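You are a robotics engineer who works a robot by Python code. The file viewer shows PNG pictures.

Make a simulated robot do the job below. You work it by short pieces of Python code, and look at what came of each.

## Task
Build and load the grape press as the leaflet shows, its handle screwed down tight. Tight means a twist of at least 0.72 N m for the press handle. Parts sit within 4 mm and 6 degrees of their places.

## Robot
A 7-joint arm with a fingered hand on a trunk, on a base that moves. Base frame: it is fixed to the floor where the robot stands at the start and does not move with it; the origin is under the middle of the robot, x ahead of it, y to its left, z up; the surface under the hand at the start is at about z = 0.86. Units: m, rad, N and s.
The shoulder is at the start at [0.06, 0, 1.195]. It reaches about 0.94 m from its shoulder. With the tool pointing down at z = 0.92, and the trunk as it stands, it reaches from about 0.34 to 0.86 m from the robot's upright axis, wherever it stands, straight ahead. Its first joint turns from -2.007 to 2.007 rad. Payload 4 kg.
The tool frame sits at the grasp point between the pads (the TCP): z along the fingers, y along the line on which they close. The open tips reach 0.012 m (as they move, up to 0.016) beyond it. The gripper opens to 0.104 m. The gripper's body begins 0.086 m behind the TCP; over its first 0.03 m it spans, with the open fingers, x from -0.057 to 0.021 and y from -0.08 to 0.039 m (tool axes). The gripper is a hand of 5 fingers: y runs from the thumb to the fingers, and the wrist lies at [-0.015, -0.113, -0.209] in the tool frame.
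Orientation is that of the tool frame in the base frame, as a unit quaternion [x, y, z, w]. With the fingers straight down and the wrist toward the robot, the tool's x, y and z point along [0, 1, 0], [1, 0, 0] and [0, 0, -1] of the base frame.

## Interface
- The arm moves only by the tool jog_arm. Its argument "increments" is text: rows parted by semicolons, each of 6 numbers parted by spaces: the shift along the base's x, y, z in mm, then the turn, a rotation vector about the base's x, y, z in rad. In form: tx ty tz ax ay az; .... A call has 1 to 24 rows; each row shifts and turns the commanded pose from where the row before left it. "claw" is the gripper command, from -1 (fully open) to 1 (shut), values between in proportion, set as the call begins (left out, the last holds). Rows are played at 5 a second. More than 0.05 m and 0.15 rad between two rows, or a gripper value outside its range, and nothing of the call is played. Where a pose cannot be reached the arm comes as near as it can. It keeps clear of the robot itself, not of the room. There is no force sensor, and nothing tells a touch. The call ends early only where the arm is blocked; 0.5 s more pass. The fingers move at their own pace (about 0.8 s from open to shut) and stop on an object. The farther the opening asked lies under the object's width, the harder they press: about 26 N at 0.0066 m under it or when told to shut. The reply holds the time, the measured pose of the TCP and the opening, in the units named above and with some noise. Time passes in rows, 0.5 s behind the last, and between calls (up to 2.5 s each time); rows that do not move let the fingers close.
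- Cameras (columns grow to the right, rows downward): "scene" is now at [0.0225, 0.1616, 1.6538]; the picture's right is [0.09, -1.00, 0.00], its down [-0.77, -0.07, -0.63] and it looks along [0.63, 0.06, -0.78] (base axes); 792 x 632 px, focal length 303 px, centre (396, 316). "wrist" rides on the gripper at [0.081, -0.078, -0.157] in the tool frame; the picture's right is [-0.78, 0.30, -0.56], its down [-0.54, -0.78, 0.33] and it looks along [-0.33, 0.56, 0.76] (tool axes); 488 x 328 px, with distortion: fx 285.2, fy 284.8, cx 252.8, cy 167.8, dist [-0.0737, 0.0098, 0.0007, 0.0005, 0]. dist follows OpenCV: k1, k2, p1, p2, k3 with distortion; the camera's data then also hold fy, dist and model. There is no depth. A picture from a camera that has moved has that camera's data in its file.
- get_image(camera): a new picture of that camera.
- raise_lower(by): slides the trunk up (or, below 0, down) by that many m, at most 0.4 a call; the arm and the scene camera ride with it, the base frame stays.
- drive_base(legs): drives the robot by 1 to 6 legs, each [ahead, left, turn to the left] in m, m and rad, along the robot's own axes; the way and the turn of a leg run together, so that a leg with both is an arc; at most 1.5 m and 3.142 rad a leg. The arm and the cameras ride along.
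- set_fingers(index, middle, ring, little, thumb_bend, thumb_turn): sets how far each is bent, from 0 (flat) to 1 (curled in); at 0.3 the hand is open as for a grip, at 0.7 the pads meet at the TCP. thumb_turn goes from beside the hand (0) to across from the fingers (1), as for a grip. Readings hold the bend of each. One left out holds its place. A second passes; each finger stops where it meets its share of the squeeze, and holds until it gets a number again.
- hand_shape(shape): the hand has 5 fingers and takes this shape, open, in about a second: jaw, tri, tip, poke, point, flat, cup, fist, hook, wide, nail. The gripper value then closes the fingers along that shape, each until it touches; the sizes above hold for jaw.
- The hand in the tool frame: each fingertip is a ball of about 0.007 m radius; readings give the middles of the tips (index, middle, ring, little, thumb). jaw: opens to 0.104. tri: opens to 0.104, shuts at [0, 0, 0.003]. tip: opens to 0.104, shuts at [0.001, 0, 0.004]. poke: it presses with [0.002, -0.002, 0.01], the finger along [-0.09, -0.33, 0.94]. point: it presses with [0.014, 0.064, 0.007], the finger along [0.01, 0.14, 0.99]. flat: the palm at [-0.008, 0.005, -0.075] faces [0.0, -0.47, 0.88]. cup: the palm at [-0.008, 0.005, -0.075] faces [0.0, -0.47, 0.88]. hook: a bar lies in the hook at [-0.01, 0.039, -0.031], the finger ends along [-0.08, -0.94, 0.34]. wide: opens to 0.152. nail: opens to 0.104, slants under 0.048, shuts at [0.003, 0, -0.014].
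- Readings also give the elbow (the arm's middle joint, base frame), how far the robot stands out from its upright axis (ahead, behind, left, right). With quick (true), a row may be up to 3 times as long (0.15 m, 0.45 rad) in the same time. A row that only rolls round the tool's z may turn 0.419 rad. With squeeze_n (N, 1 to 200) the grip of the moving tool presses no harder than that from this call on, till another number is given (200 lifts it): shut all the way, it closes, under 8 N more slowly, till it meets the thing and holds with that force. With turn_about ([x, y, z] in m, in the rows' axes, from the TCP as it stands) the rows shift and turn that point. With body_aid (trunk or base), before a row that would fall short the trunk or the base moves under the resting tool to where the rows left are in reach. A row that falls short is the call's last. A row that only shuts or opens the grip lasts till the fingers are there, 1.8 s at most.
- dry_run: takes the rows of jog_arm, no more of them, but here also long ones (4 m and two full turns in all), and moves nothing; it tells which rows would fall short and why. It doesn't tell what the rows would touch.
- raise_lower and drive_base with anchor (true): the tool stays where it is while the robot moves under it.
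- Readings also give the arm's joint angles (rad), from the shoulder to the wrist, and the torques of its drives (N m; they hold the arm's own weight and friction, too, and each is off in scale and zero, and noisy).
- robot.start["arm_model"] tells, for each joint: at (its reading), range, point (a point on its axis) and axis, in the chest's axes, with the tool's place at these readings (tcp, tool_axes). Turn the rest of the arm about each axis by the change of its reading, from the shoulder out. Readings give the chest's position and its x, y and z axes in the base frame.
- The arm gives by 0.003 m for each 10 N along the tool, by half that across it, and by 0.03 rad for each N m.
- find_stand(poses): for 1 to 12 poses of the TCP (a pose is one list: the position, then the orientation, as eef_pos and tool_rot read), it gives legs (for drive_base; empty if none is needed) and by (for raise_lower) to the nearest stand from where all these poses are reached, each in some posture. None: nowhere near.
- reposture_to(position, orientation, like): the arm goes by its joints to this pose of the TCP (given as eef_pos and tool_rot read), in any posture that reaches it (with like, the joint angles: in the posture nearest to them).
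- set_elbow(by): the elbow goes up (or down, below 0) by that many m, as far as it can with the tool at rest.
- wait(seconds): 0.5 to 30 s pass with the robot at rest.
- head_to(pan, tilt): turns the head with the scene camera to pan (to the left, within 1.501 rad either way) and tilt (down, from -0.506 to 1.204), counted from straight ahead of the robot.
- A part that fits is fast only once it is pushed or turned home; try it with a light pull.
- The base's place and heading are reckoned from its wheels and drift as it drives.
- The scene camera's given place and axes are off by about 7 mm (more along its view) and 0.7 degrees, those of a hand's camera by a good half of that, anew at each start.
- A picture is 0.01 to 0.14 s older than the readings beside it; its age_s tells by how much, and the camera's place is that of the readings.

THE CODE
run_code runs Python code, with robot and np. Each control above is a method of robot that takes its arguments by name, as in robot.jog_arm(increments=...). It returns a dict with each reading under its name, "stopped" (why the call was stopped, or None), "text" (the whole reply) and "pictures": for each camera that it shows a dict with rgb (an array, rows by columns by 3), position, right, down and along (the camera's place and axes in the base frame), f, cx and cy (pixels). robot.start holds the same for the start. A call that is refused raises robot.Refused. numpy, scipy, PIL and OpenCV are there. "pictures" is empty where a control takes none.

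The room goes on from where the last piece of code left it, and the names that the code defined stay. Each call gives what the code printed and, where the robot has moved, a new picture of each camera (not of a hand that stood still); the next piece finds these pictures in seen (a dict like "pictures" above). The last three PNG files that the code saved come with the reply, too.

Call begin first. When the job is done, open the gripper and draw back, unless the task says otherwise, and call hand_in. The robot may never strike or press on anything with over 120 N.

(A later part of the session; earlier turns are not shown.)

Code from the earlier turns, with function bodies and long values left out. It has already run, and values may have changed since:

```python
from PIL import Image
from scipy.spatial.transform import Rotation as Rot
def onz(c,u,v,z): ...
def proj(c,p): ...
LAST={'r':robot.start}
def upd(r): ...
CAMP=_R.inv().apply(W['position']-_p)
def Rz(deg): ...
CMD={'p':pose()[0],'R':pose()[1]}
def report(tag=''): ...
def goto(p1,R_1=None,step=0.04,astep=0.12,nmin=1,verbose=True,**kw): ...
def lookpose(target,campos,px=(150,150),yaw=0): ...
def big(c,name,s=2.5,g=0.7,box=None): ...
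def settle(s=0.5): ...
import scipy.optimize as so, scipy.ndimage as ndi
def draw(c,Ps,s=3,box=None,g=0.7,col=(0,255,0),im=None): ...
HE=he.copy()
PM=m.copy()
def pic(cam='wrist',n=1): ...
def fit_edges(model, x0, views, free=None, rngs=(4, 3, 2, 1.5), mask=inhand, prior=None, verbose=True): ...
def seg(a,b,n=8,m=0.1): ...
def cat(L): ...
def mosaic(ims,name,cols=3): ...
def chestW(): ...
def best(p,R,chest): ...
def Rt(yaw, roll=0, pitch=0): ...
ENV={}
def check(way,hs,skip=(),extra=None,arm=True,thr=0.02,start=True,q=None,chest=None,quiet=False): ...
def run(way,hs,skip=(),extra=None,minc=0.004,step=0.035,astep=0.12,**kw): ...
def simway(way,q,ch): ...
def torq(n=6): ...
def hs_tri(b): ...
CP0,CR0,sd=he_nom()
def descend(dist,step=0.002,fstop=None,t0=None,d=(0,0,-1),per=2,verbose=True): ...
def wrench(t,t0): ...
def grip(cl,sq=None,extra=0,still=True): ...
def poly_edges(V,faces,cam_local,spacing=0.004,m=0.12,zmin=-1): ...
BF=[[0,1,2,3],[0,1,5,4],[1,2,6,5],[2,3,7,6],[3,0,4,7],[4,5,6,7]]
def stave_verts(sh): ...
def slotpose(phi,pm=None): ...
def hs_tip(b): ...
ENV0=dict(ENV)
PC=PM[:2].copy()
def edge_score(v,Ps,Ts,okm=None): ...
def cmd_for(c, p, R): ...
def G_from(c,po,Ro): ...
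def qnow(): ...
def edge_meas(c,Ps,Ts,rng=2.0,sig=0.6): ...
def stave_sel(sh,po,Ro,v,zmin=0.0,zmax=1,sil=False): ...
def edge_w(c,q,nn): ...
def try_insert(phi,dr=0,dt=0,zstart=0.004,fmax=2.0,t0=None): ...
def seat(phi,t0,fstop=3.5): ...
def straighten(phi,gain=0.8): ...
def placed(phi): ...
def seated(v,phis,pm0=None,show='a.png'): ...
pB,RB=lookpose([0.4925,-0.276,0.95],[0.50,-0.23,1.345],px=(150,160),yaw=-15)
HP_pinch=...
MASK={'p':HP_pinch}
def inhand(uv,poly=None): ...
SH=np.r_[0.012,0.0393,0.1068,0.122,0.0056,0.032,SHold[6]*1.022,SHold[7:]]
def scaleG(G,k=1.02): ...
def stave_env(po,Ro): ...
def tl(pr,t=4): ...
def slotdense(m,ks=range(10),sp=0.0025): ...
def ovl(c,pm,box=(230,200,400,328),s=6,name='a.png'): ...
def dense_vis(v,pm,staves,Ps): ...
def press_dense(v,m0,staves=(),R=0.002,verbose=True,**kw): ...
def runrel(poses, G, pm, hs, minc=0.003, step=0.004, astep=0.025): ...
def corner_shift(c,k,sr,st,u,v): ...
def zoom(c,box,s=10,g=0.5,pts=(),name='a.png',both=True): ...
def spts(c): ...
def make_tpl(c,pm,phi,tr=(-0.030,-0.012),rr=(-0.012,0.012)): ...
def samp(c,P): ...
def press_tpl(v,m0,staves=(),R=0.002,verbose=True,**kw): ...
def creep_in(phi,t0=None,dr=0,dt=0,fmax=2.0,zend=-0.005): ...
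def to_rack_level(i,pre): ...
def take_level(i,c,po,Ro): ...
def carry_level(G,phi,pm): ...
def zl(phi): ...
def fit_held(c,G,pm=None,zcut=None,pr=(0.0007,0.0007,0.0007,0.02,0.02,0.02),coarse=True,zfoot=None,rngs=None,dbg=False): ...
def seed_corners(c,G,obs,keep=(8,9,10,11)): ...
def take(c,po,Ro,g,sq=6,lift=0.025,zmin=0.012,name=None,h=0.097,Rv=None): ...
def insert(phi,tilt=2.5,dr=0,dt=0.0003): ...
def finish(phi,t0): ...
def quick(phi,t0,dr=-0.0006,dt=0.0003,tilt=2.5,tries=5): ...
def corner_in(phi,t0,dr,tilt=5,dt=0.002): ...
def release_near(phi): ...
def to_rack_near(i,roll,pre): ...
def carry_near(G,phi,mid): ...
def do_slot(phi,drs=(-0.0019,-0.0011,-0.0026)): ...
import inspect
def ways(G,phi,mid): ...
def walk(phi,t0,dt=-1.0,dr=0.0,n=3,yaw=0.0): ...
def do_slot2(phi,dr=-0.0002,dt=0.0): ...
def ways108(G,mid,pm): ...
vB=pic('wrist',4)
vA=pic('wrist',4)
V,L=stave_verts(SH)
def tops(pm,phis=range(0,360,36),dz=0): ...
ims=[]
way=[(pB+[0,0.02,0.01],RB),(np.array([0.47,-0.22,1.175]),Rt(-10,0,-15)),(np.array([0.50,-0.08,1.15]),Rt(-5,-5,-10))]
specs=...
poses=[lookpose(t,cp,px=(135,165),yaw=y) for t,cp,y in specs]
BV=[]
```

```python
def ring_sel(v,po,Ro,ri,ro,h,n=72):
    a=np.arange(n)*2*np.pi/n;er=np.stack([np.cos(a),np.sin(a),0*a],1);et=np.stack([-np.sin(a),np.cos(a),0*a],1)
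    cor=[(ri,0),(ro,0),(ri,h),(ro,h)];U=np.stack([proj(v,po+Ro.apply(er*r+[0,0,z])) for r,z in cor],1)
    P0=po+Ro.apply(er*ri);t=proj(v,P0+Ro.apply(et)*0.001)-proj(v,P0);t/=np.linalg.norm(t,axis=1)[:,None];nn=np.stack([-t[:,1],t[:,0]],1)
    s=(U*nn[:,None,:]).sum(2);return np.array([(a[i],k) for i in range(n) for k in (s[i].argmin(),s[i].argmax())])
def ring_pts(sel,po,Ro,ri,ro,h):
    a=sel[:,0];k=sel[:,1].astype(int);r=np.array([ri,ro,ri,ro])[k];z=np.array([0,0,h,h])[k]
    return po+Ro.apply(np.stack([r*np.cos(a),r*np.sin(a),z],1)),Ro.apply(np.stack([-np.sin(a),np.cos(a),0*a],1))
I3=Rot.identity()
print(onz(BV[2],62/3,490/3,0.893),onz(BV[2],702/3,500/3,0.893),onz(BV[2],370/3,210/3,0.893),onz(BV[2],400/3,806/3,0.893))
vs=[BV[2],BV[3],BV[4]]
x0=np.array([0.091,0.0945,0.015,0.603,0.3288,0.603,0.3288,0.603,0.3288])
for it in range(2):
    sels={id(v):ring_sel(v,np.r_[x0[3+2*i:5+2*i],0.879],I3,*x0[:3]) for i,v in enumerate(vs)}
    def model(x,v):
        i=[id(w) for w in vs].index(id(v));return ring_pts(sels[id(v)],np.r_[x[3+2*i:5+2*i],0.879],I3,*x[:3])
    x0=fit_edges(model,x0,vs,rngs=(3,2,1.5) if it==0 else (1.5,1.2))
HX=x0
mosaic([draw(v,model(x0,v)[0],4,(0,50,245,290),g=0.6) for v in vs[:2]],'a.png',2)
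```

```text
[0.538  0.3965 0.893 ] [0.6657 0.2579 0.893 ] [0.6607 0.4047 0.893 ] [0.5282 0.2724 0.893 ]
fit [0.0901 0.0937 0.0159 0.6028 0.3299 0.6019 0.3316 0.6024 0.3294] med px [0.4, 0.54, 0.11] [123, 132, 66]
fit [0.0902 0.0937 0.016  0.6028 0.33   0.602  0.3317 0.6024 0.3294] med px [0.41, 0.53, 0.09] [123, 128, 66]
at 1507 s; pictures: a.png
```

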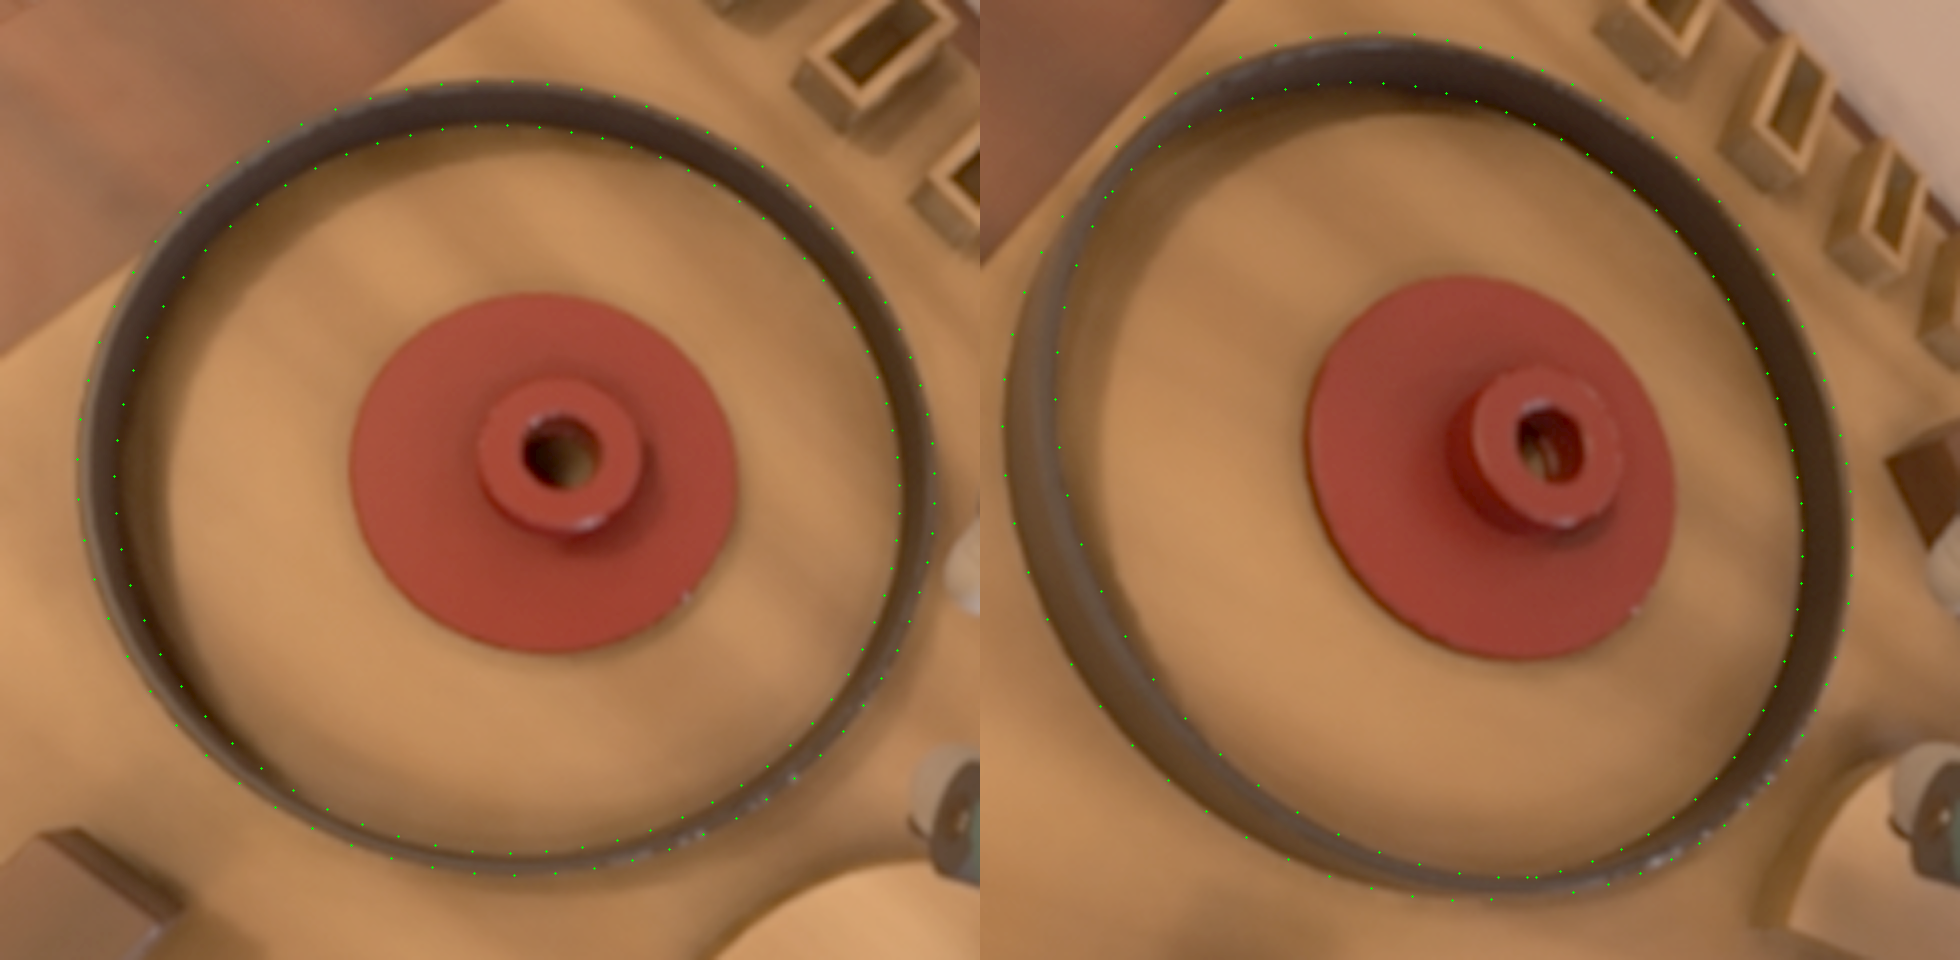

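```python
HRI,HRO,HH=0.0904,0.0936,0.016;HC=np.array([0.6025,0.330,0.879]);HRM=0.092
ch=chestW()
def hoop_tool(cen,phi,pitch,h=0.009):
    R=Rt(phi-180,0,pitch);a=np.radians(phi);return np.array(cen)+[HRM*np.cos(a),HRM*np.sin(a),h]-R.apply([0,0,0.0035]),R
for phi in (198,162,126,90):
    for pitch in (0,-15,-25):
        print(phi,pitch,[best(*hoop_tool([*PC,z],phi,pitch),ch) for z in (1.135,1.02)])
for phi in (200,180,150,120):
    print('pick',phi,[best(*hoop_tool(HC,phi,p),ch) for p in (0,-15)])
```

```text
198 0 [('ok margin 0.59', array([ 0.54,  0.27, -0.56,  1.41,  0.79,  1.41, -1.48])), ('ok margin 0.67', array([ 0.56,  0.36, -0.52,  1.65,  0.89,  1.19, -1.71]))]
198 -15 [('ok margin 0.56', array([ 0.71,  0.24, -0.47,  1.54,  1.03,  1.4 , -1.68])), ('ok margin 0.67', array([ 0.8 ,  0.35, -0.36,  1.74,  1.13,  1.23, -1.95]))]
198 -25 [('ok margin 0.56', array([ 0.84,  0.25, -0.38,  1.62,  1.2 ,  1.43, -1.81])), ('ok margin 0.70', array([ 0.95,  0.38, -0.25,  1.79,  1.27,  1.3 , -2.11]))]
162 0 [('ok margin 0.26', array([ 0.52, -0.06, -0.25,  1.74,  0.33,  0.9 , -0.59])), ('ok margin 0.53', array([-0.55,  0.22, -1.46,  1.99,  0.87,  0.72, -1.09]))]
162 -15 [('ok margin 0.14', array([ 0.56, -0.18, -0.26,  1.94,  0.63,  0.64, -0.89])), ('ok margin 0.28', array([ 0.6 , -0.03, -0.26,  2.18,  1.21,  0.45, -1.53]))]
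162 -25 [('ok margin 0.09', array([ 0.61, -0.23, -0.26,  2.07,  1.02,  0.53, -1.29])), ('ok margin 0.28', array([ 0.67, -0.03, -0.25,  2.29,  1.76,  0.53, -2.11]))]
126 0 [('ok margin 0.24', array([ 0.11, -0.07, -0.26,  1.75, -0.44,  0.94,  0.73])), ('ok margin 0.66', array([-0.99,  0.36, -1.61,  2.  ,  0.19,  0.56,  0.3 ]))]
126 -15 [('ok margin 0.14', array([ 0.32, -0.17,  0.02,  1.95, -0.78,  0.74,  1.07])), ('ok margin 0.47', array([-1.18,  0.56, -1.79,  2.18,  0.48,  0.26,  0.13]))]
126 -25 [('ok margin 0.10', array([ 0.14, -0.22, -0.08,  2.07, -1.17,  0.71,  1.44])), ('ok margin 0.28', array([ 0.09, -0.03, -0.13,  2.29, -1.67,  0.63,  2.08]))]
90 0 [('ok margin 0.76', array([-0.78,  0.61, -1.5 ,  1.44,  0.08,  1.25,  0.98])), ('ok margin 0.97', array([-0.78,  0.85, -1.53,  1.68,  0.36,  1.02,  0.89]))]
90 -15 [('ok margin 0.90', array([-0.93,  0.79, -1.66,  1.55,  0.05,  1.1 ,  1.03])), ('ok margin 0.89', array([-0.9 ,  1.12, -1.68,  1.75,  0.43,  0.93,  0.92]))]
90 -25 [('ok margin 0.80', array([-0.97,  0.98, -1.77,  1.62,  0.09,  1.01,  1.03])), ('ok margin 0.86', array([-0.84,  0.65, -1.12,  1.79, -0.62,  0.94,  1.79]))]
pick 200 [('ok margin 0.84', array([-0.78,  0.55, -0.23,  1.81, -0.26,  0.17,  0.52])), ('ok margin 0.66', array([-1.07,  0.59, -0.53,  2.  ,  0.12, -0.24,  0.27]))]
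pick 180 [('ok margin 0.94', array([-0.51,  0.62,  0.31,  1.7 , -1.16,  0.65,  1.62])), ('ok margin 0.81', array([-0.67,  0.61,  0.2 ,  1.85, -1.66,  0.71,  2.19]))]
pick 150 [('ok margin 0.94', array([-0.77,  0.81,  0.14,  1.33, -0.87,  1.07,  1.86])), ('ok margin 0.90', array([-0.97,  0.85, -0.03,  1.38, -1.03,  1.11,  2.06]))]
pick 120 [('ok margin 0.52', array([-1.06,  1.19, -0.59,  0.71, -0.08,  1.49,  1.82])), ('ok margin 0.37', array([-1.12,  1.34, -0.74,  0.55, -0.15,  1.63,  1.85]))]
at 1507 s; pictures: none, as the robot has not moved
```

```python
print(BF)
def box_verts(L,W,H): return np.array([[sx*L/2,sy*W/2,z] for z in(0,H) for sx,sy in((1,-1),(1,1),(-1,1),(-1,-1))])
def box_sel(v,po,Ro,dims,sp=3.0):
    V=box_verts(*dims);cl=Ro.inv().apply(v['position']-po);uv=proj(v,po+Ro.apply(V));sel=[]
    for (a,b),fr in poly_edges(V,BF,cl):
        if max(fr)<0.02: continue
        l=np.linalg.norm(uv[a]-uv[b])
        if l<6: continue
        for s in np.linspace(min(0.35,2.5/l),1-min(0.35,2.5/l),max(2,int(l/sp/(2 if l>60 else 1)))): sel.append((a,b,s))
    return np.array(sel)
def box_pts(sel,po,Ro,dims):
    V=box_verts(*dims);a=V[sel[:,0].astype(int)];b=V[sel[:,1].astype(int)];s=sel[:,2:3];T=b-a;T/=np.linalg.norm(T,axis=1)[:,None]
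    return po+Ro.apply(a*(1-s)+b*s),Ro.apply(T)
zt=0.905
def blk0(v,pts,s):
    P_=np.array([onz(v,(u+0.5)/s-0.5,(w+0.5)/s-0.5,zt) for u,w in pts]);print(np.round(P_,4),[round(np.linalg.norm(P_[i]-P_[(i+1)%len(P_)]),4) for i in range(len(P_))]);return P_
A=blk0(BV[4],[(390,92),(460,187),(82,410),(0,318)],3.5)
B=blk0(BV[0],[(221,521),(472,758),(412,822),(141,586)],3)
C=blk0(BV[0],[(52,850),(441,893),(422,985),(21,955)],3)
D=blk0(BV[1],[(1385-960,245),(1330-960,270),(1140-960,3)],3)
```

```text
[[0, 1, 2, 3], [0, 1, 5, 4], [1, 2, 6, 5], [2, 3, 7, 6], [3, 0, 4, 7], [4, 5, 6, 7]]
[[0.4829 0.3463 0.905 ]
 [0.483  0.3204 0.905 ]
 [0.387  0.3219 0.905 ]
 [0.3866 0.3457 0.905 ]] [np.float64(0.0259), np.float64(0.096), np.float64(0.0238), np.float64(0.0963)]
[[0.5147 0.1003 0.905 ]
 [0.4892 0.0068 0.905 ]
 [0.4663 0.0131 0.905 ]
 [0.4903 0.107  0.905 ]] [np.float64(0.0969), np.float64(0.0237), np.float64(0.0969), np.float64(0.0253)]
[[ 0.4251  0.0889  0.905 ]
 [ 0.452  -0.0045  0.905 ]
 [ 0.4277 -0.0123  0.905 ]
 [ 0.401   0.0818  0.905 ]] [np.float64(0.0972), np.float64(0.0256), np.float64(0.0978), np.float64(0.0252)]
[[0.6408 0.1259 0.905 ]
 [0.619  0.1394 0.905 ]
 [0.6726 0.2185 0.905 ]] [np.float64(0.0256), np.float64(0.0955), np.float64(0.0978)]
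at 1507 s; pictures: none, as the robot has not moved
```

```python
def b0(P_,i,j): c=P_.mean(0) if len(P_)==4 else (P_[0]+P_[2])/2;d=P_[j]-P_[i];return [c[0],c[1],np.arctan2(d[1],d[0])]
BL=np.array([b0(A,2,1),b0(B,1,0),b0(C,1,0),b0(D,1,2)]);dims=[0.096,0.0245,0.024]
use=[(0,BV[4]),(1,BV[0]),(1,BV[1]),(2,BV[0]),(3,BV[1])];ims=[]
for i,v in use:
    x=np.r_[BL[i],dims]
    for it in range(2):
        sel=box_sel(v,np.r_[x[:2],0.879],Rz(np.degrees(x[2])),x[3:])
        model=lambda x,v: box_pts(sel,np.r_[x[:2],0.879],Rz(np.degrees(x[2])),x[3:])
        x=fit_edges(model,x,[v],rngs=(2.5,1.5),prior=[0.01,0.01,0.1,0.002,0.002,0.002],verbose=it)
    uv=proj(v,model(x,v)[0]);bx=(max(0,int(uv[:,0].min())-8),max(0,int(uv[:,1].min())-8),int(uv[:,0].max())+8,min(328,int(uv[:,1].max())+8))
    ims.append(draw(v,model(x,v)[0],4,bx,g=0.6));BL[i]=x[:3]
mosaic(ims,'a.png',3);print(BL)
```

```text
fit [ 0.4348  0.3324 -0.0086  0.0976  0.0245  0.0271] med px [0.13] [64]
fit [0.49   0.058  1.3062 0.0973 0.0275 0.0248] med px [0.07] [56]
fit [0.4869 0.0616 1.3066 0.0963 0.0266 0.0268] med px [0.14] [82]
fit [0.4268 0.04   1.8552 0.0958 0.0259 0.0291] med px [0.12] [79]
fit [0.6578 0.1717 0.9796 0.0968 0.0271 0.0254] med px [0.1] [77]
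[[ 0.4348  0.3324 -0.0086]
 [ 0.4869  0.0616  1.3066]
 [ 0.4268  0.04    1.8552]
 [ 0.6578  0.1717  0.9796]]
at 1507 s; pictures: a.png
```

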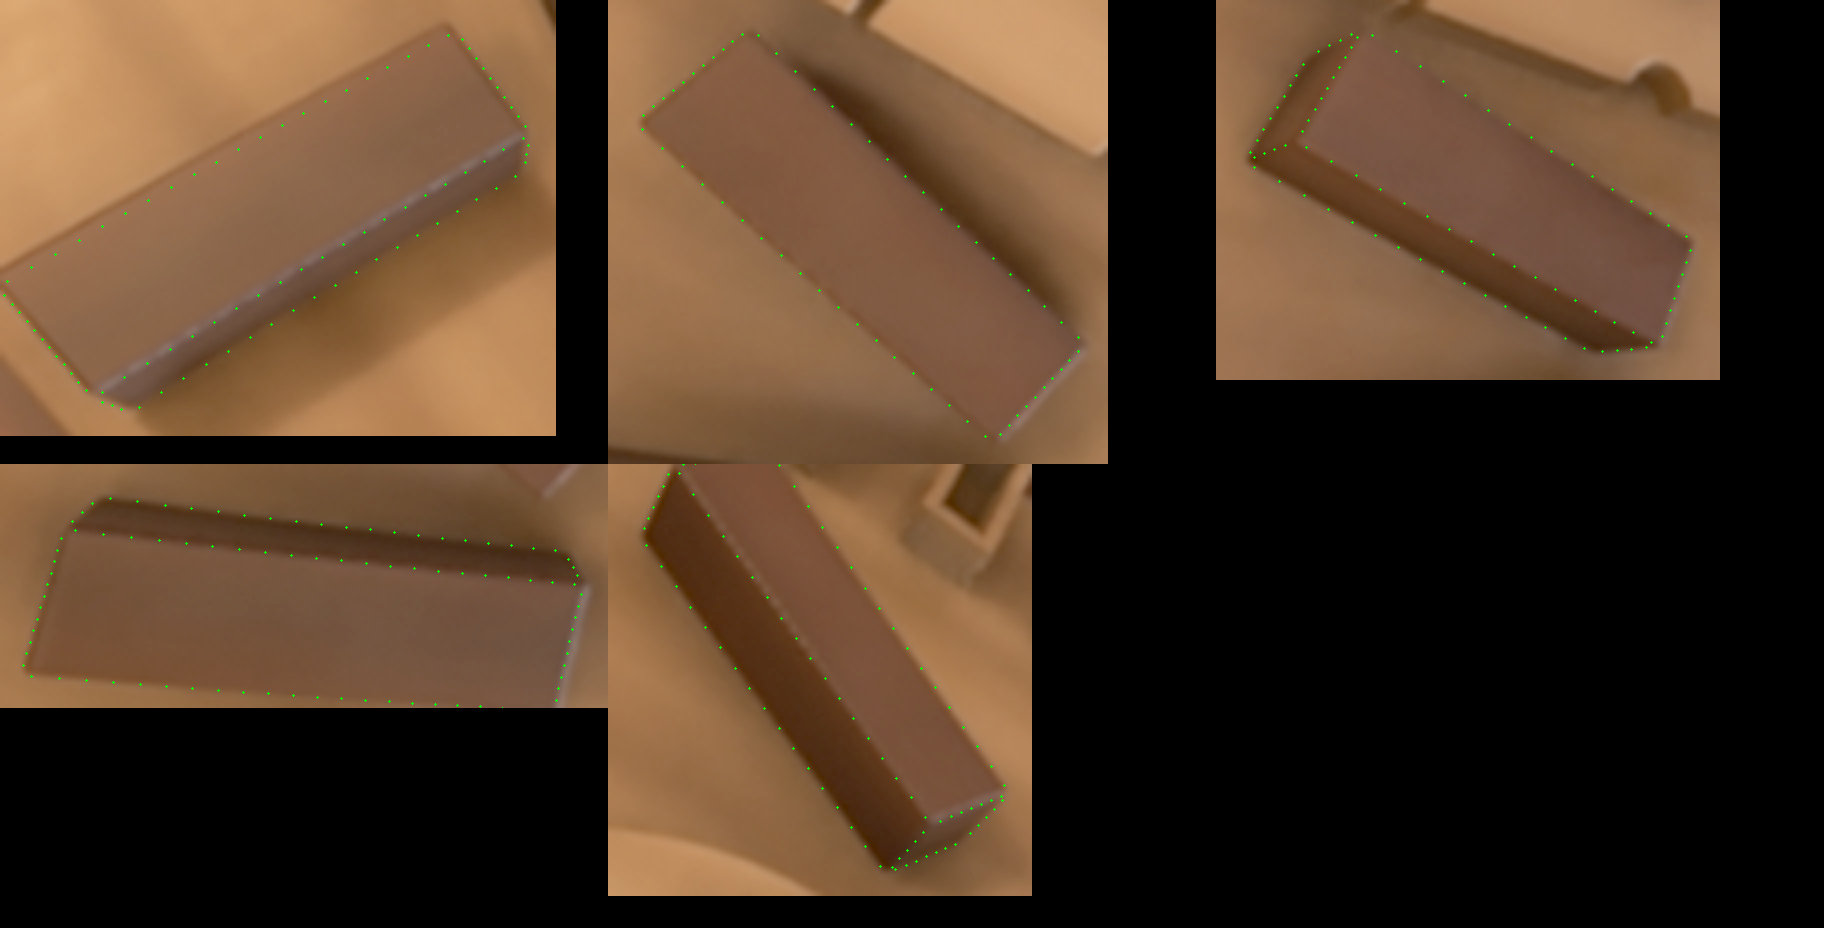

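```python
BD=[0.097,0.026,0.026]
def obox(c,yaw,dims,z0):
    c=np.array([c[0],c[1],z0+dims[2]/2]);R=Rot.from_rotvec([0,0,yaw]);h=np.array(dims)/2
    def f(Q):
        q=np.abs(R.inv().apply(Q-c))-h;return np.linalg.norm(np.maximum(q,0),axis=1)+np.minimum(q.max(1),0)
    return f
def ocyl(c,r,z0,z1):
    c=np.array(c[:2])
    def f(Q):
        q=np.stack([np.linalg.norm(Q[:,:2]-c,axis=1)-r,np.abs(Q[:,2]-(z0+z1)/2)-(z1-z0)/2],1);return np.linalg.norm(np.maximum(q,0),axis=1)+np.minimum(q.max(1),0)
    return f
PARTS=ENV.pop('parts');ENV0.pop('parts',None)
for i in range(4): ENV[f'b{i}']=obox(BL[i],BL[i][2],BD,0.879)
ENV['lid0']=obox((0.563,0.156),0,(0.072,0.142,0.012),0.879);ENV['lid1']=obox((0.561,0.012),0,(0.072,0.142,0.012),0.879)
ENV['knob0']=ocyl((0.5725,0.1559),0.008,0.879,0.908);ENV['knob1']=ocyl((0.5699,0.0115),0.008,0.879,0.908)
ENV['plate']=ocyl((0.603,0.3288),0.044,0.879,0.885);ENV['boss']=ocyl((0.603,0.3288),0.019,0.879,0.897)
ENV['handle']=obox((0.397,0.2066),0,(0.04,0.165,0.02),0.879);ENV['rack']=obox((0.752,0.2),0,(0.055,0.5,0.022),0.879)
upd(robot.hand_shape(shape='tip'));grip(0.6)
p,R=hoop_tool(HC,155,0,h=0.008)
way=[(np.array([0.52,0.28,0.99]),Rt(-10,0,0)),(p+[0,0,0.04],R)]
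print(*simway([(CMD['p'],CMD['R'])]+way+[(p,R)],qnow(),chestW())[0],sep='\n');check([(p+[0,0,0.04],R),(p,R)],hs_tip(0.62),start=False,arm=False,thr=0.03)
run(way,hs_tip(0.62),step=0.018,astep=0.08);settle();c=pic('wrist',4);big(c,'a.png',3,0.7);print(LAST['r']['fingertips'])
```

```text
grip w 0.0192 [0.61, 0.93, 0.95, 0.96, 0.62, 1.0] [[-0.1, 16.6, 3.7], [-7.8, -4.2, -47.5], [-25.6, -7.1, -54.6], [-37.3, -8.3, -61.9], [0.1, -19.3, 3.3]]
[0] amp 1.0 mg 0.60 q6min 0.71 e 0.000 q [-0.86  0.41 -0.23  1.67 -0.6   0.71  1.24]
[1] amp 1.1 mg 0.76 q6min 0.73 e 0.000 q [-1.02  0.72 -0.26  1.38 -0.57  0.93  1.59]
[2] amp 1.0 mg 0.93 q6min 0.86 e 0.000 q [-1.02  0.78 -0.27  1.41 -0.58  0.86  1.65]
clearance: {'table': (0, 'index', 0), 'plate': (17, 'index', 0), 'b0': (24, 'ring', 0)} 
clearance: {} ik err 0.0000 margin 0.60 minq6 0.71 q [-1.01  0.72 -0.25  1.38 -0.57  0.94  1.59]
 cmd [0.5191 0.3689 0.9305] err mm [-0.  -0.9 -0.6] deg [-0.3  0.1  0.2] w 0.0192 q [-1.02  0.71 -0.26  1.4  -0.57  0.93  1.58]
[[-0.0001, 0.0166, 0.0037], [-0.0078, -0.0042, -0.0475], [-0.0256, -0.0071, -0.0546], [-0.0373, -0.0083, -0.0619], [0.0001, -0.0193, 0.0033]]
at 1514 s; pictures: scene, wrist, a.png
```

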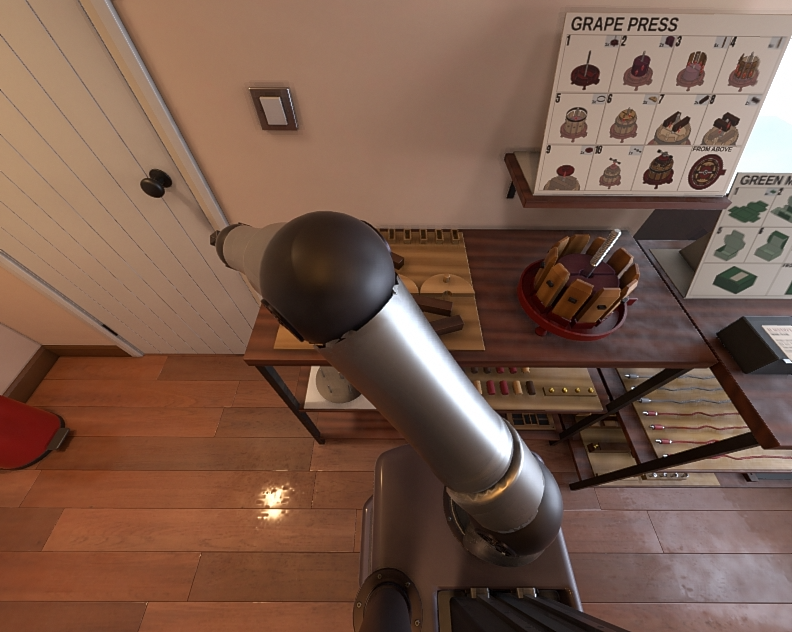

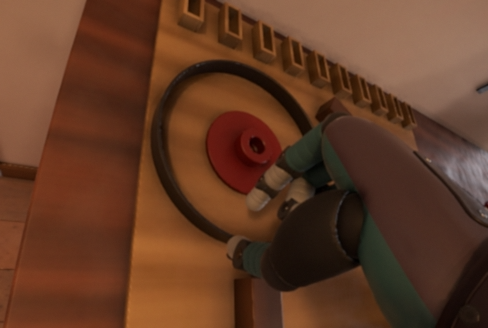

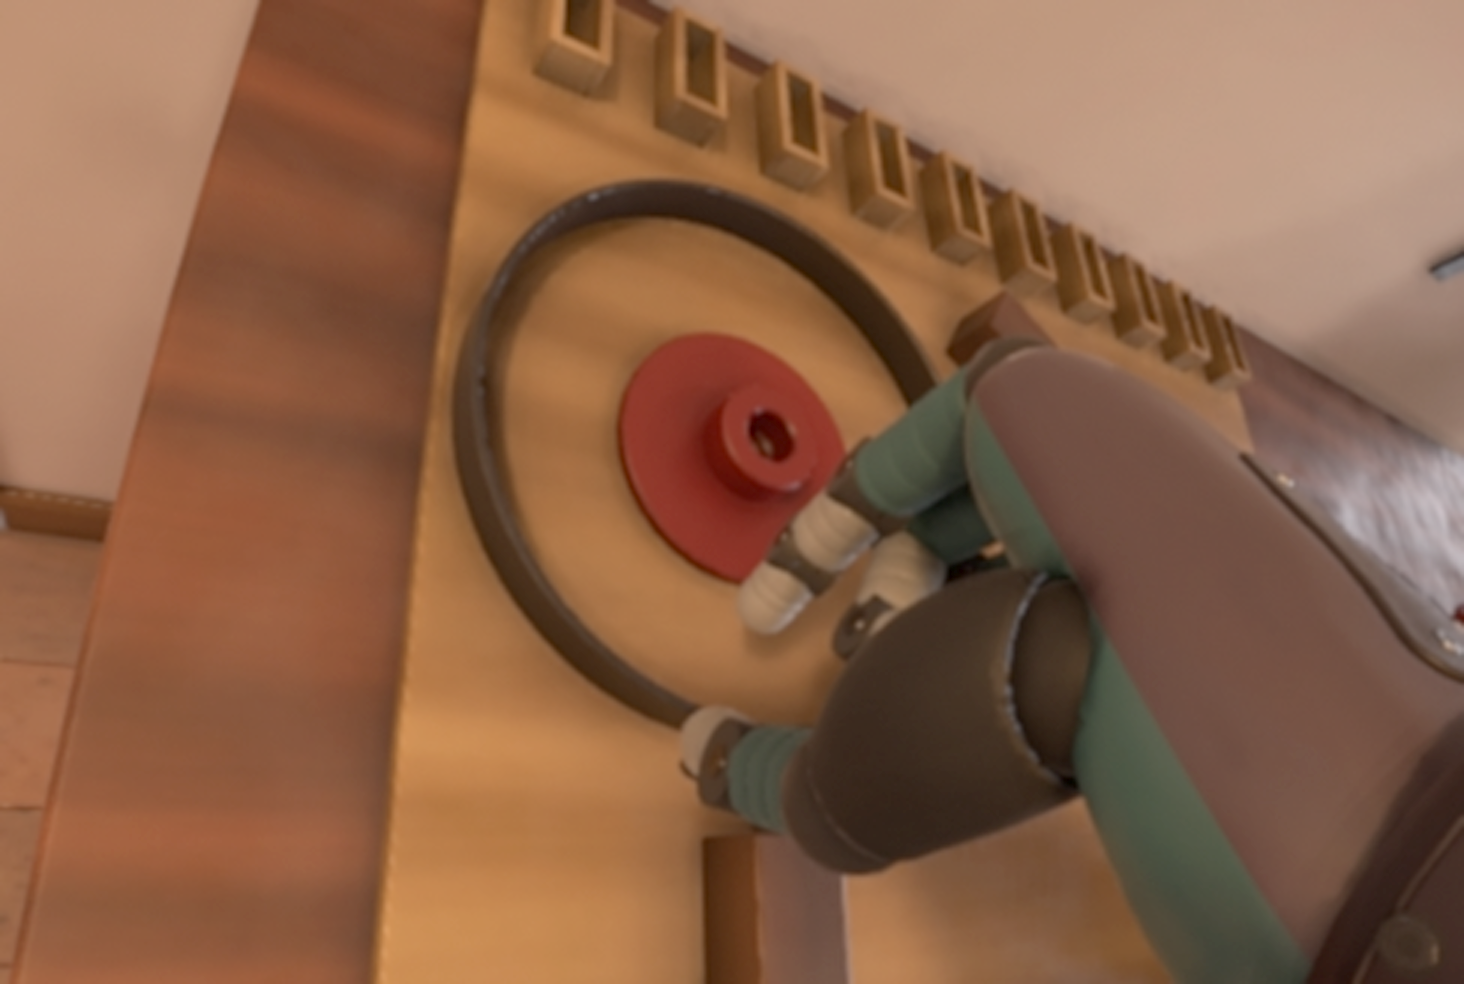

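```python
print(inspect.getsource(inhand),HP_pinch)
HP_tip=np.array([[488,328],[488,150],[400,112],[330,108],[283,143],[258,170],[240,192],[238,215],[222,238],[222,262],[255,285],[285,297],[350,275],[365,328]])
MASK['p']=HP_tip.astype(HP_pinch.dtype) if hasattr(HP_pinch,'dtype') else HP_tip
def fit_pose(v,selfn,ptsfn,po,Ro,pr,piv=(0,0,0),rngs=(3,2,1.25),vis=None,coarse=0,extra=None,wfun=None):
    # generic edge fit; x = shift of the pivot (world) and turn (world); pr = prior sigmas
    pr=np.array(pr,float);piv=np.array(piv,float);gp=po+Ro.apply(piv)
    def T(x):
        R=Rot.from_rotvec(x[3:])*Ro;return gp+x[:3]-R.apply(piv),R
    def visible(sel,p,R):
        Ps=ptsfn(sel,p,R)[0];ok=~inhand(proj(v,Ps)) if 'raw' in v else np.ones(len(Ps),bool)
        if vis is not None: ok&=vis(Ps)
        return sel[ok]
    x=np.zeros(6)
    if coarse:
        sel=visible(selfn(v,po,Ro),po,Ro);loc=ptsfn(sel,np.zeros(3),I3);rg=np.random.default_rng(0)
        def f(x):
            p,R=T(x);M=R.as_matrix();return edge_score(v,loc[0]@M.T+p,loc[1]@M.T)-0.5*np.sum((x/pr)**2)
        X=rg.normal(size=(coarse,6))*pr;X[0]=0;F=np.array([f(x) for x in X])
        for sc in(0.4,0.15):
            top=X[np.argsort(-F)[:6]];X=np.vstack([top,np.repeat(top,25,0)+rg.normal(size=(150,6))*pr*sc]);F=np.array([f(x) for x in X])
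        x=X[F.argmax()]
    for rng in rngs:
        sel=visible(selfn(v,*T(x)),*T(x));Ps,Ts=ptsfn(sel,*T(x));q,nn,ok,w=edge_meas(v,Ps,Ts,rng);w=np.clip(edge_w(v,q,nn)/20,0,1)[ok]
        def res(y):
            e=((proj(v,ptsfn(sel,*T(y))[0])-q)*nn).sum(1)[ok]/0.5
            return np.r_[w*e/np.sqrt(np.sqrt(1+e*e/4)),y/pr,extra(*T(y)) if extra else []]
        x=so.least_squares(res,x,x_scale=0.001).x
    Ps=ptsfn(sel,*T(x))[0];e=((proj(v,Ps)-q)*nn).sum(1)[ok];p,R=T(x)
    return p,R,(int(ok.sum()),len(ok),round(float(np.sqrt((w*w*e*e).sum()/((w*w).sum()+1e-9))),2)),Ps
hsel=lambda v,p,R: ring_sel(v,p,R,0.0902,0.0937,HH,n=120)
hpts=lambda s,p,R: ring_pts(s,p,R,0.0902,0.0937,HH)
po,Ro,inf,Ps=fit_pose(c,hsel,hpts,HC,I3,(0.004,0.004,0.002,0.01,0.01,1e-4),coarse=300);print(po,np.degrees(Ro.as_rotvec()),inf)
Image.fromarray(draw(c,Ps,4,(130,40,340,270))).save('a.png')
pg,Rg=hoop_tool(po,155,0,h=0.008);pc,_=cmd_for(c,pg,Rg);print(pc-CMD['p'])
```

```text
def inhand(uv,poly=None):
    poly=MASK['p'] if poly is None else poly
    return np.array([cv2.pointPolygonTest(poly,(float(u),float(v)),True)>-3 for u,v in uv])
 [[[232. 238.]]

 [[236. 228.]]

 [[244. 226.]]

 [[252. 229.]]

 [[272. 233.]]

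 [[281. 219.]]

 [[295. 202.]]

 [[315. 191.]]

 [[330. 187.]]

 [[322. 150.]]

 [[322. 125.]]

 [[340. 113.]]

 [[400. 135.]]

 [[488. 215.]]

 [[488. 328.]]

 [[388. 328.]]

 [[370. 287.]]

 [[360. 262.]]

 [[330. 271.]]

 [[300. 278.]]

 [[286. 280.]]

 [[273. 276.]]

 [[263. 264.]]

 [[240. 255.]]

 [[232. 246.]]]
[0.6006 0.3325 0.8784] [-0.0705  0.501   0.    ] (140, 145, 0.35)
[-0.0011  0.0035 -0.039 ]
at 1514 s; pictures: a.png
```

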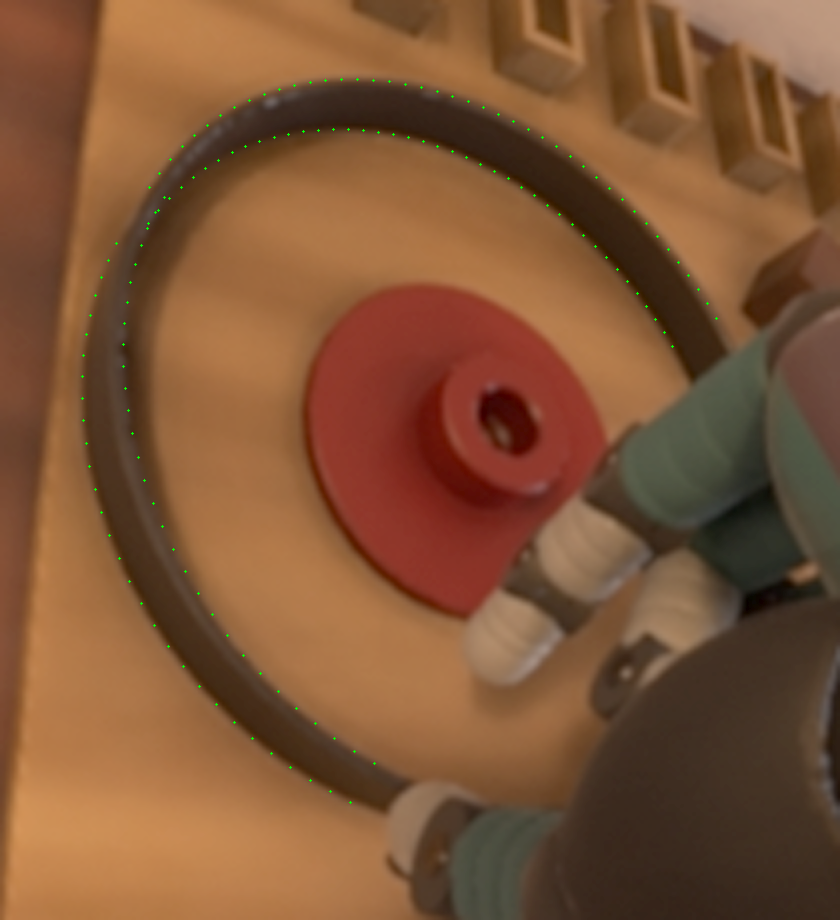

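```python
goto(pc+[0,0,0.02],step=0.004,verbose=False);goto(pc+[0,0,0.005],step=0.004,verbose=False);settle();t0=torq(3)
c=pic('wrist',4);po,Ro,inf,Ps=fit_pose(c,hsel,hpts,po,I3,(0.002,0.002,0.002,0.01,0.01,1e-4));print(po,np.degrees(Ro.as_rotvec()),inf)
Gh=G_from(c,po,Ro);print('centre in tool',Gh[0])
out=descend(0.008,0.001,fstop=1.5,t0=t0,per=1)
c=pic('wrist',4);po,Ro,inf,Ps=fit_pose(c,hsel,hpts,po,I3,(0.002,0.002,0.002,0.01,0.01,1e-4));print(po,np.degrees(Ro.as_rotvec()),inf)
Gh=G_from(c,po,Ro);print('centre in tool',Gh[0]);Image.fromarray(draw(c,Ps,4,(130,0,340,270))).save('a.png')
```

```text
[0.5999 0.333  0.8807] [-0.0057  0.6789 -0.    ] (133, 137, 0.46)
centre in tool [-0.0007  0.092   0.016 ]
descent (mm,F,dz): [(1.0, 0.2, np.float64(1.0)), (2.0, -0.1, np.float64(0.1)), (3.0, 0.3, np.float64(0.6)), (4.0, 0.1, np.float64(0.6)), (5.0, -0.7, np.float64(-0.6)), (6.0, 0.4, np.float64(0.3)), (7.0, 0.3, np.float64(0.5)), (8.0, -0.5, np.float64(-1.4))]
[0.6004 0.3334 0.8811] [ 0.0822  0.6333 -0.    ] (131, 136, 0.5)
centre in tool [-0.0009  0.0924  0.0076]
at 1522 s; pictures: scene, wrist, a.png
```

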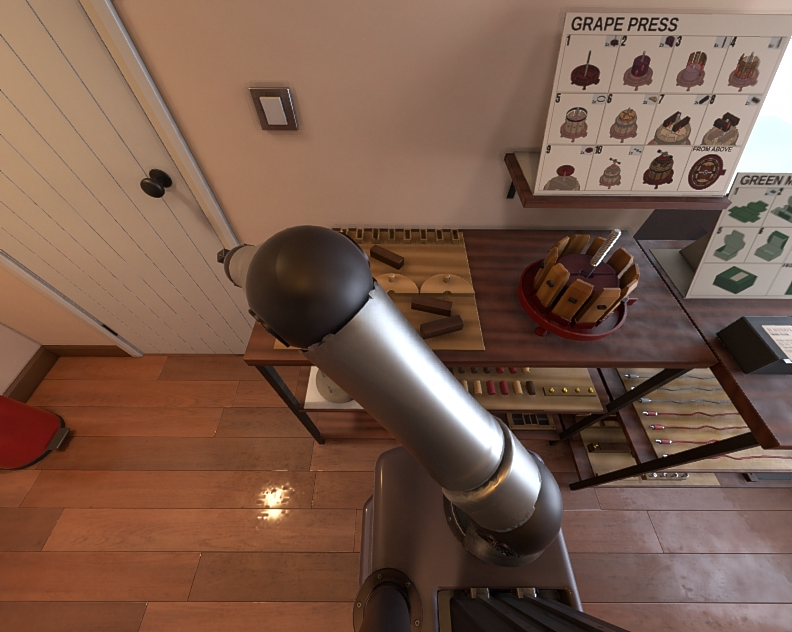

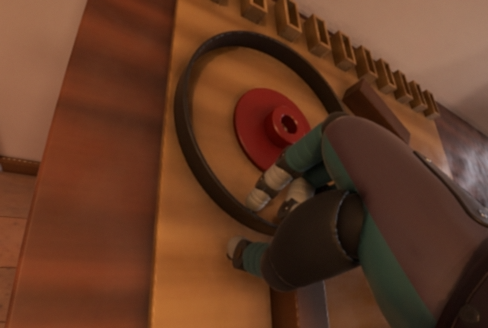

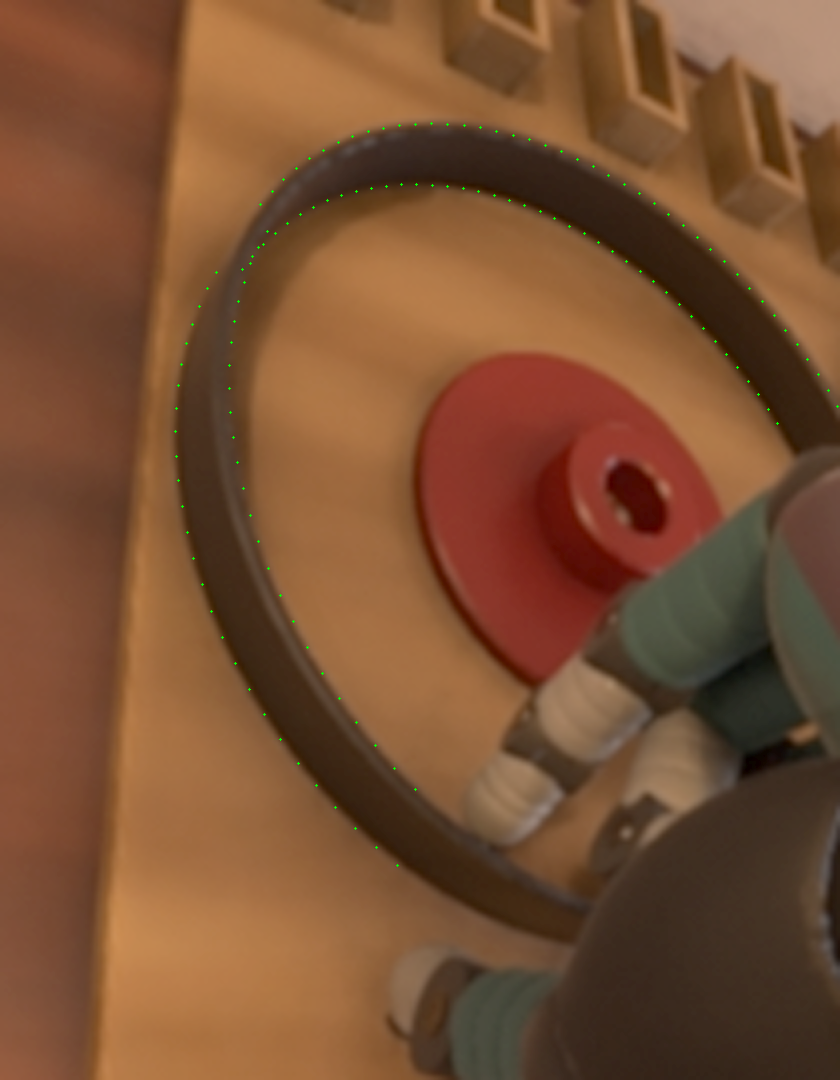

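```python
out=descend(0.006,0.001,fstop=1.5,t0=t0,per=1);report()
c=pic('wrist',4);po,Ro,inf,Ps=fit_pose(c,hsel,hpts,po,I3,(0.002,0.002,0.002,0.01,0.01,1e-4));print(po,np.degrees(Ro.as_rotvec()),inf)
Gh=G_from(c,po,Ro);print('centre in tool',Gh[0],LAST['r']['fingertips']);Image.fromarray(draw(c,Ps,8,(190,160,310,270))).save('a.png')
```

```text
descent (mm,F,dz): [(1.0, 0.5, np.float64(-0.5)), (2.0, 0.6, np.float64(-0.4)), (3.0, -0.8, np.float64(-1.2)), (4.0, -0.4, np.float64(-0.0)), (5.0, 0.4, np.float64(1.0)), (6.0, 0.4, np.float64(-0.8))]
 cmd [0.518  0.3724 0.8825] err mm [-0.8 -0.4 -0.8] deg [-0.2  0.3  0.4] w 0.0192 q [-1.03  0.79 -0.27  1.41 -0.58  0.85  1.66]
[0.5997 0.3329 0.8809] [ 0.2207  0.6928 -0.    ] (129, 134, 0.5)
centre in tool [-0.0017  0.0913  0.0014] [[-0.0001, 0.0166, 0.0037], [-0.0078, -0.0042, -0.0475], [-0.0256, -0.0071, -0.0546], [-0.0373, -0.0083, -0.0619], [0.0001, -0.0193, 0.0033]]
at 1525 s; pictures: scene, wrist, a.png
```

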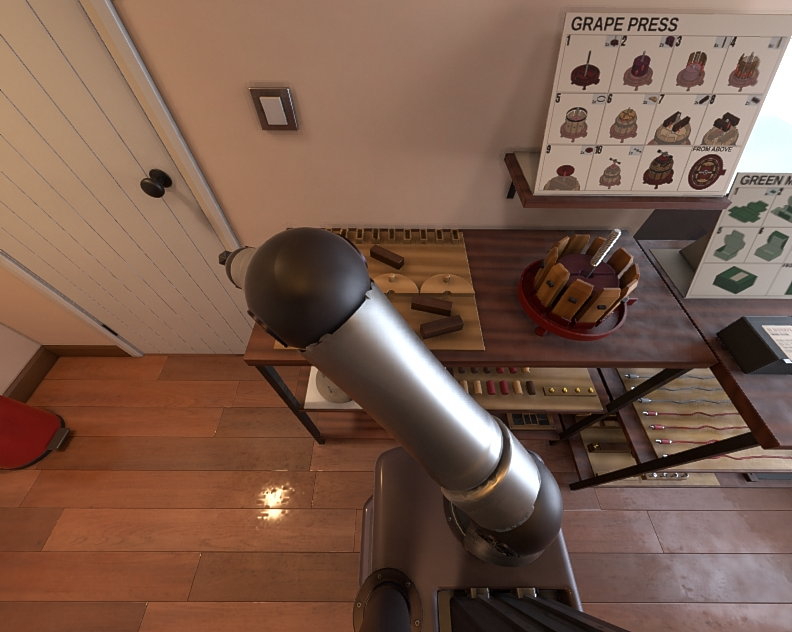

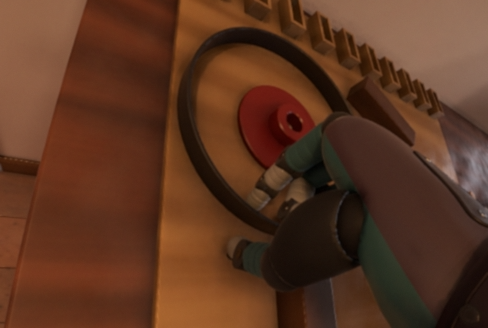

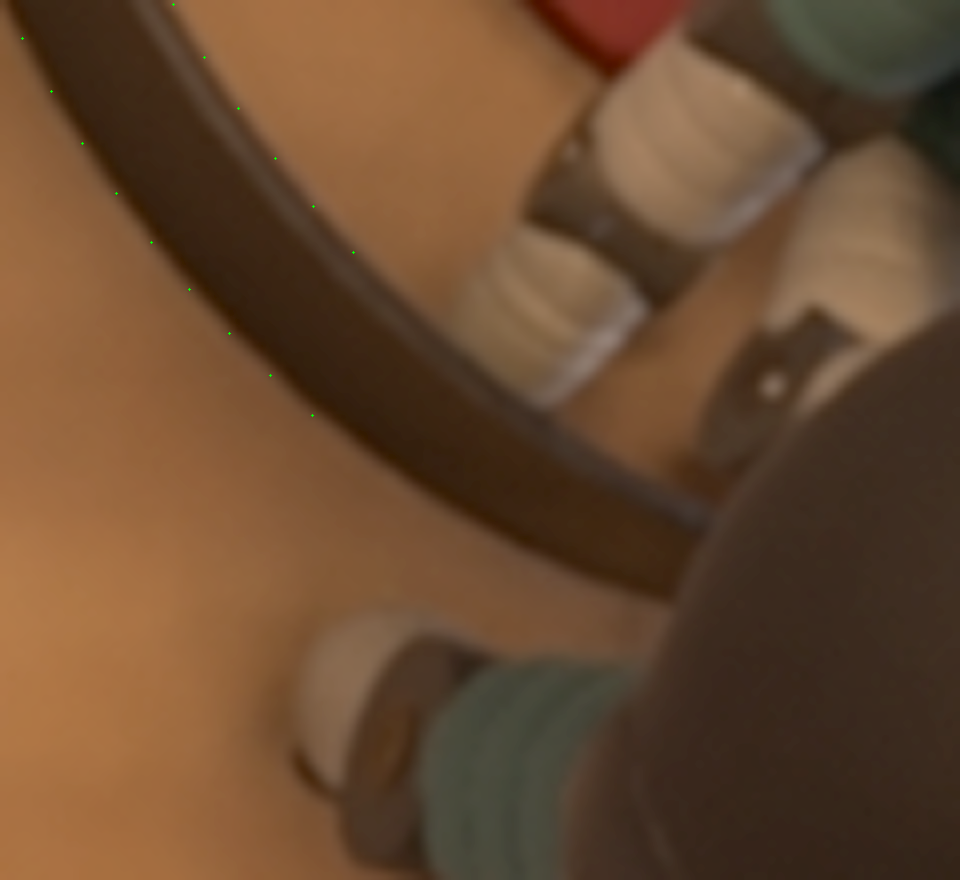

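```python
out=descend(0.008,0.001,fstop=1.6,t0=t0,per=1);report()
c=pic('wrist',4);po,Ro,inf,Ps=fit_pose(c,hsel,hpts,po,I3,(0.002,0.002,0.002,0.01,0.01,1e-4));print(po,np.degrees(Ro.as_rotvec()),inf)
Gh=G_from(c,po,Ro);print('centre in tool',Gh[0],LAST['r']['fingertips'],wrench(torq(2),t0));Image.fromarray(draw(c,Ps,8,(190,160,310,270))).save('a.png')
print(HE,CP0,CAMP)
```

```text
descent (mm,F,dz): [(1.0, 1.0, np.float64(0.1)), (2.0, 2.8, np.float64(1.0))]
 cmd [0.518  0.3724 0.8805] err mm [-0.8 -0.5  1. ] deg [-0.1  0.1  0.4] w 0.0203 q [-1.03  0.79 -0.27  1.41 -0.58  0.85  1.66]
[0.5994 0.3331 0.8813] [ 0.1101  0.8328 -0.    ] (126, 134, 0.5)
centre in tool [-0.0016  0.091   0.0008] [[-0.0001, 0.0166, 0.0037], [-0.0078, -0.0042, -0.0475], [-0.0256, -0.0071, -0.0546], [-0.0373, -0.0083, -0.0619], [0.0001, -0.0193, 0.0033]] [-0.0703 -0.2094  3.0852]
[ 0.001  -0.0011 -0.0028  0.0024  0.0012  0.0006] [ 0.0814 -0.0777 -0.1577] [ 0.0817 -0.0771 -0.1584]
at 1527 s; pictures: scene, wrist, a.png
```

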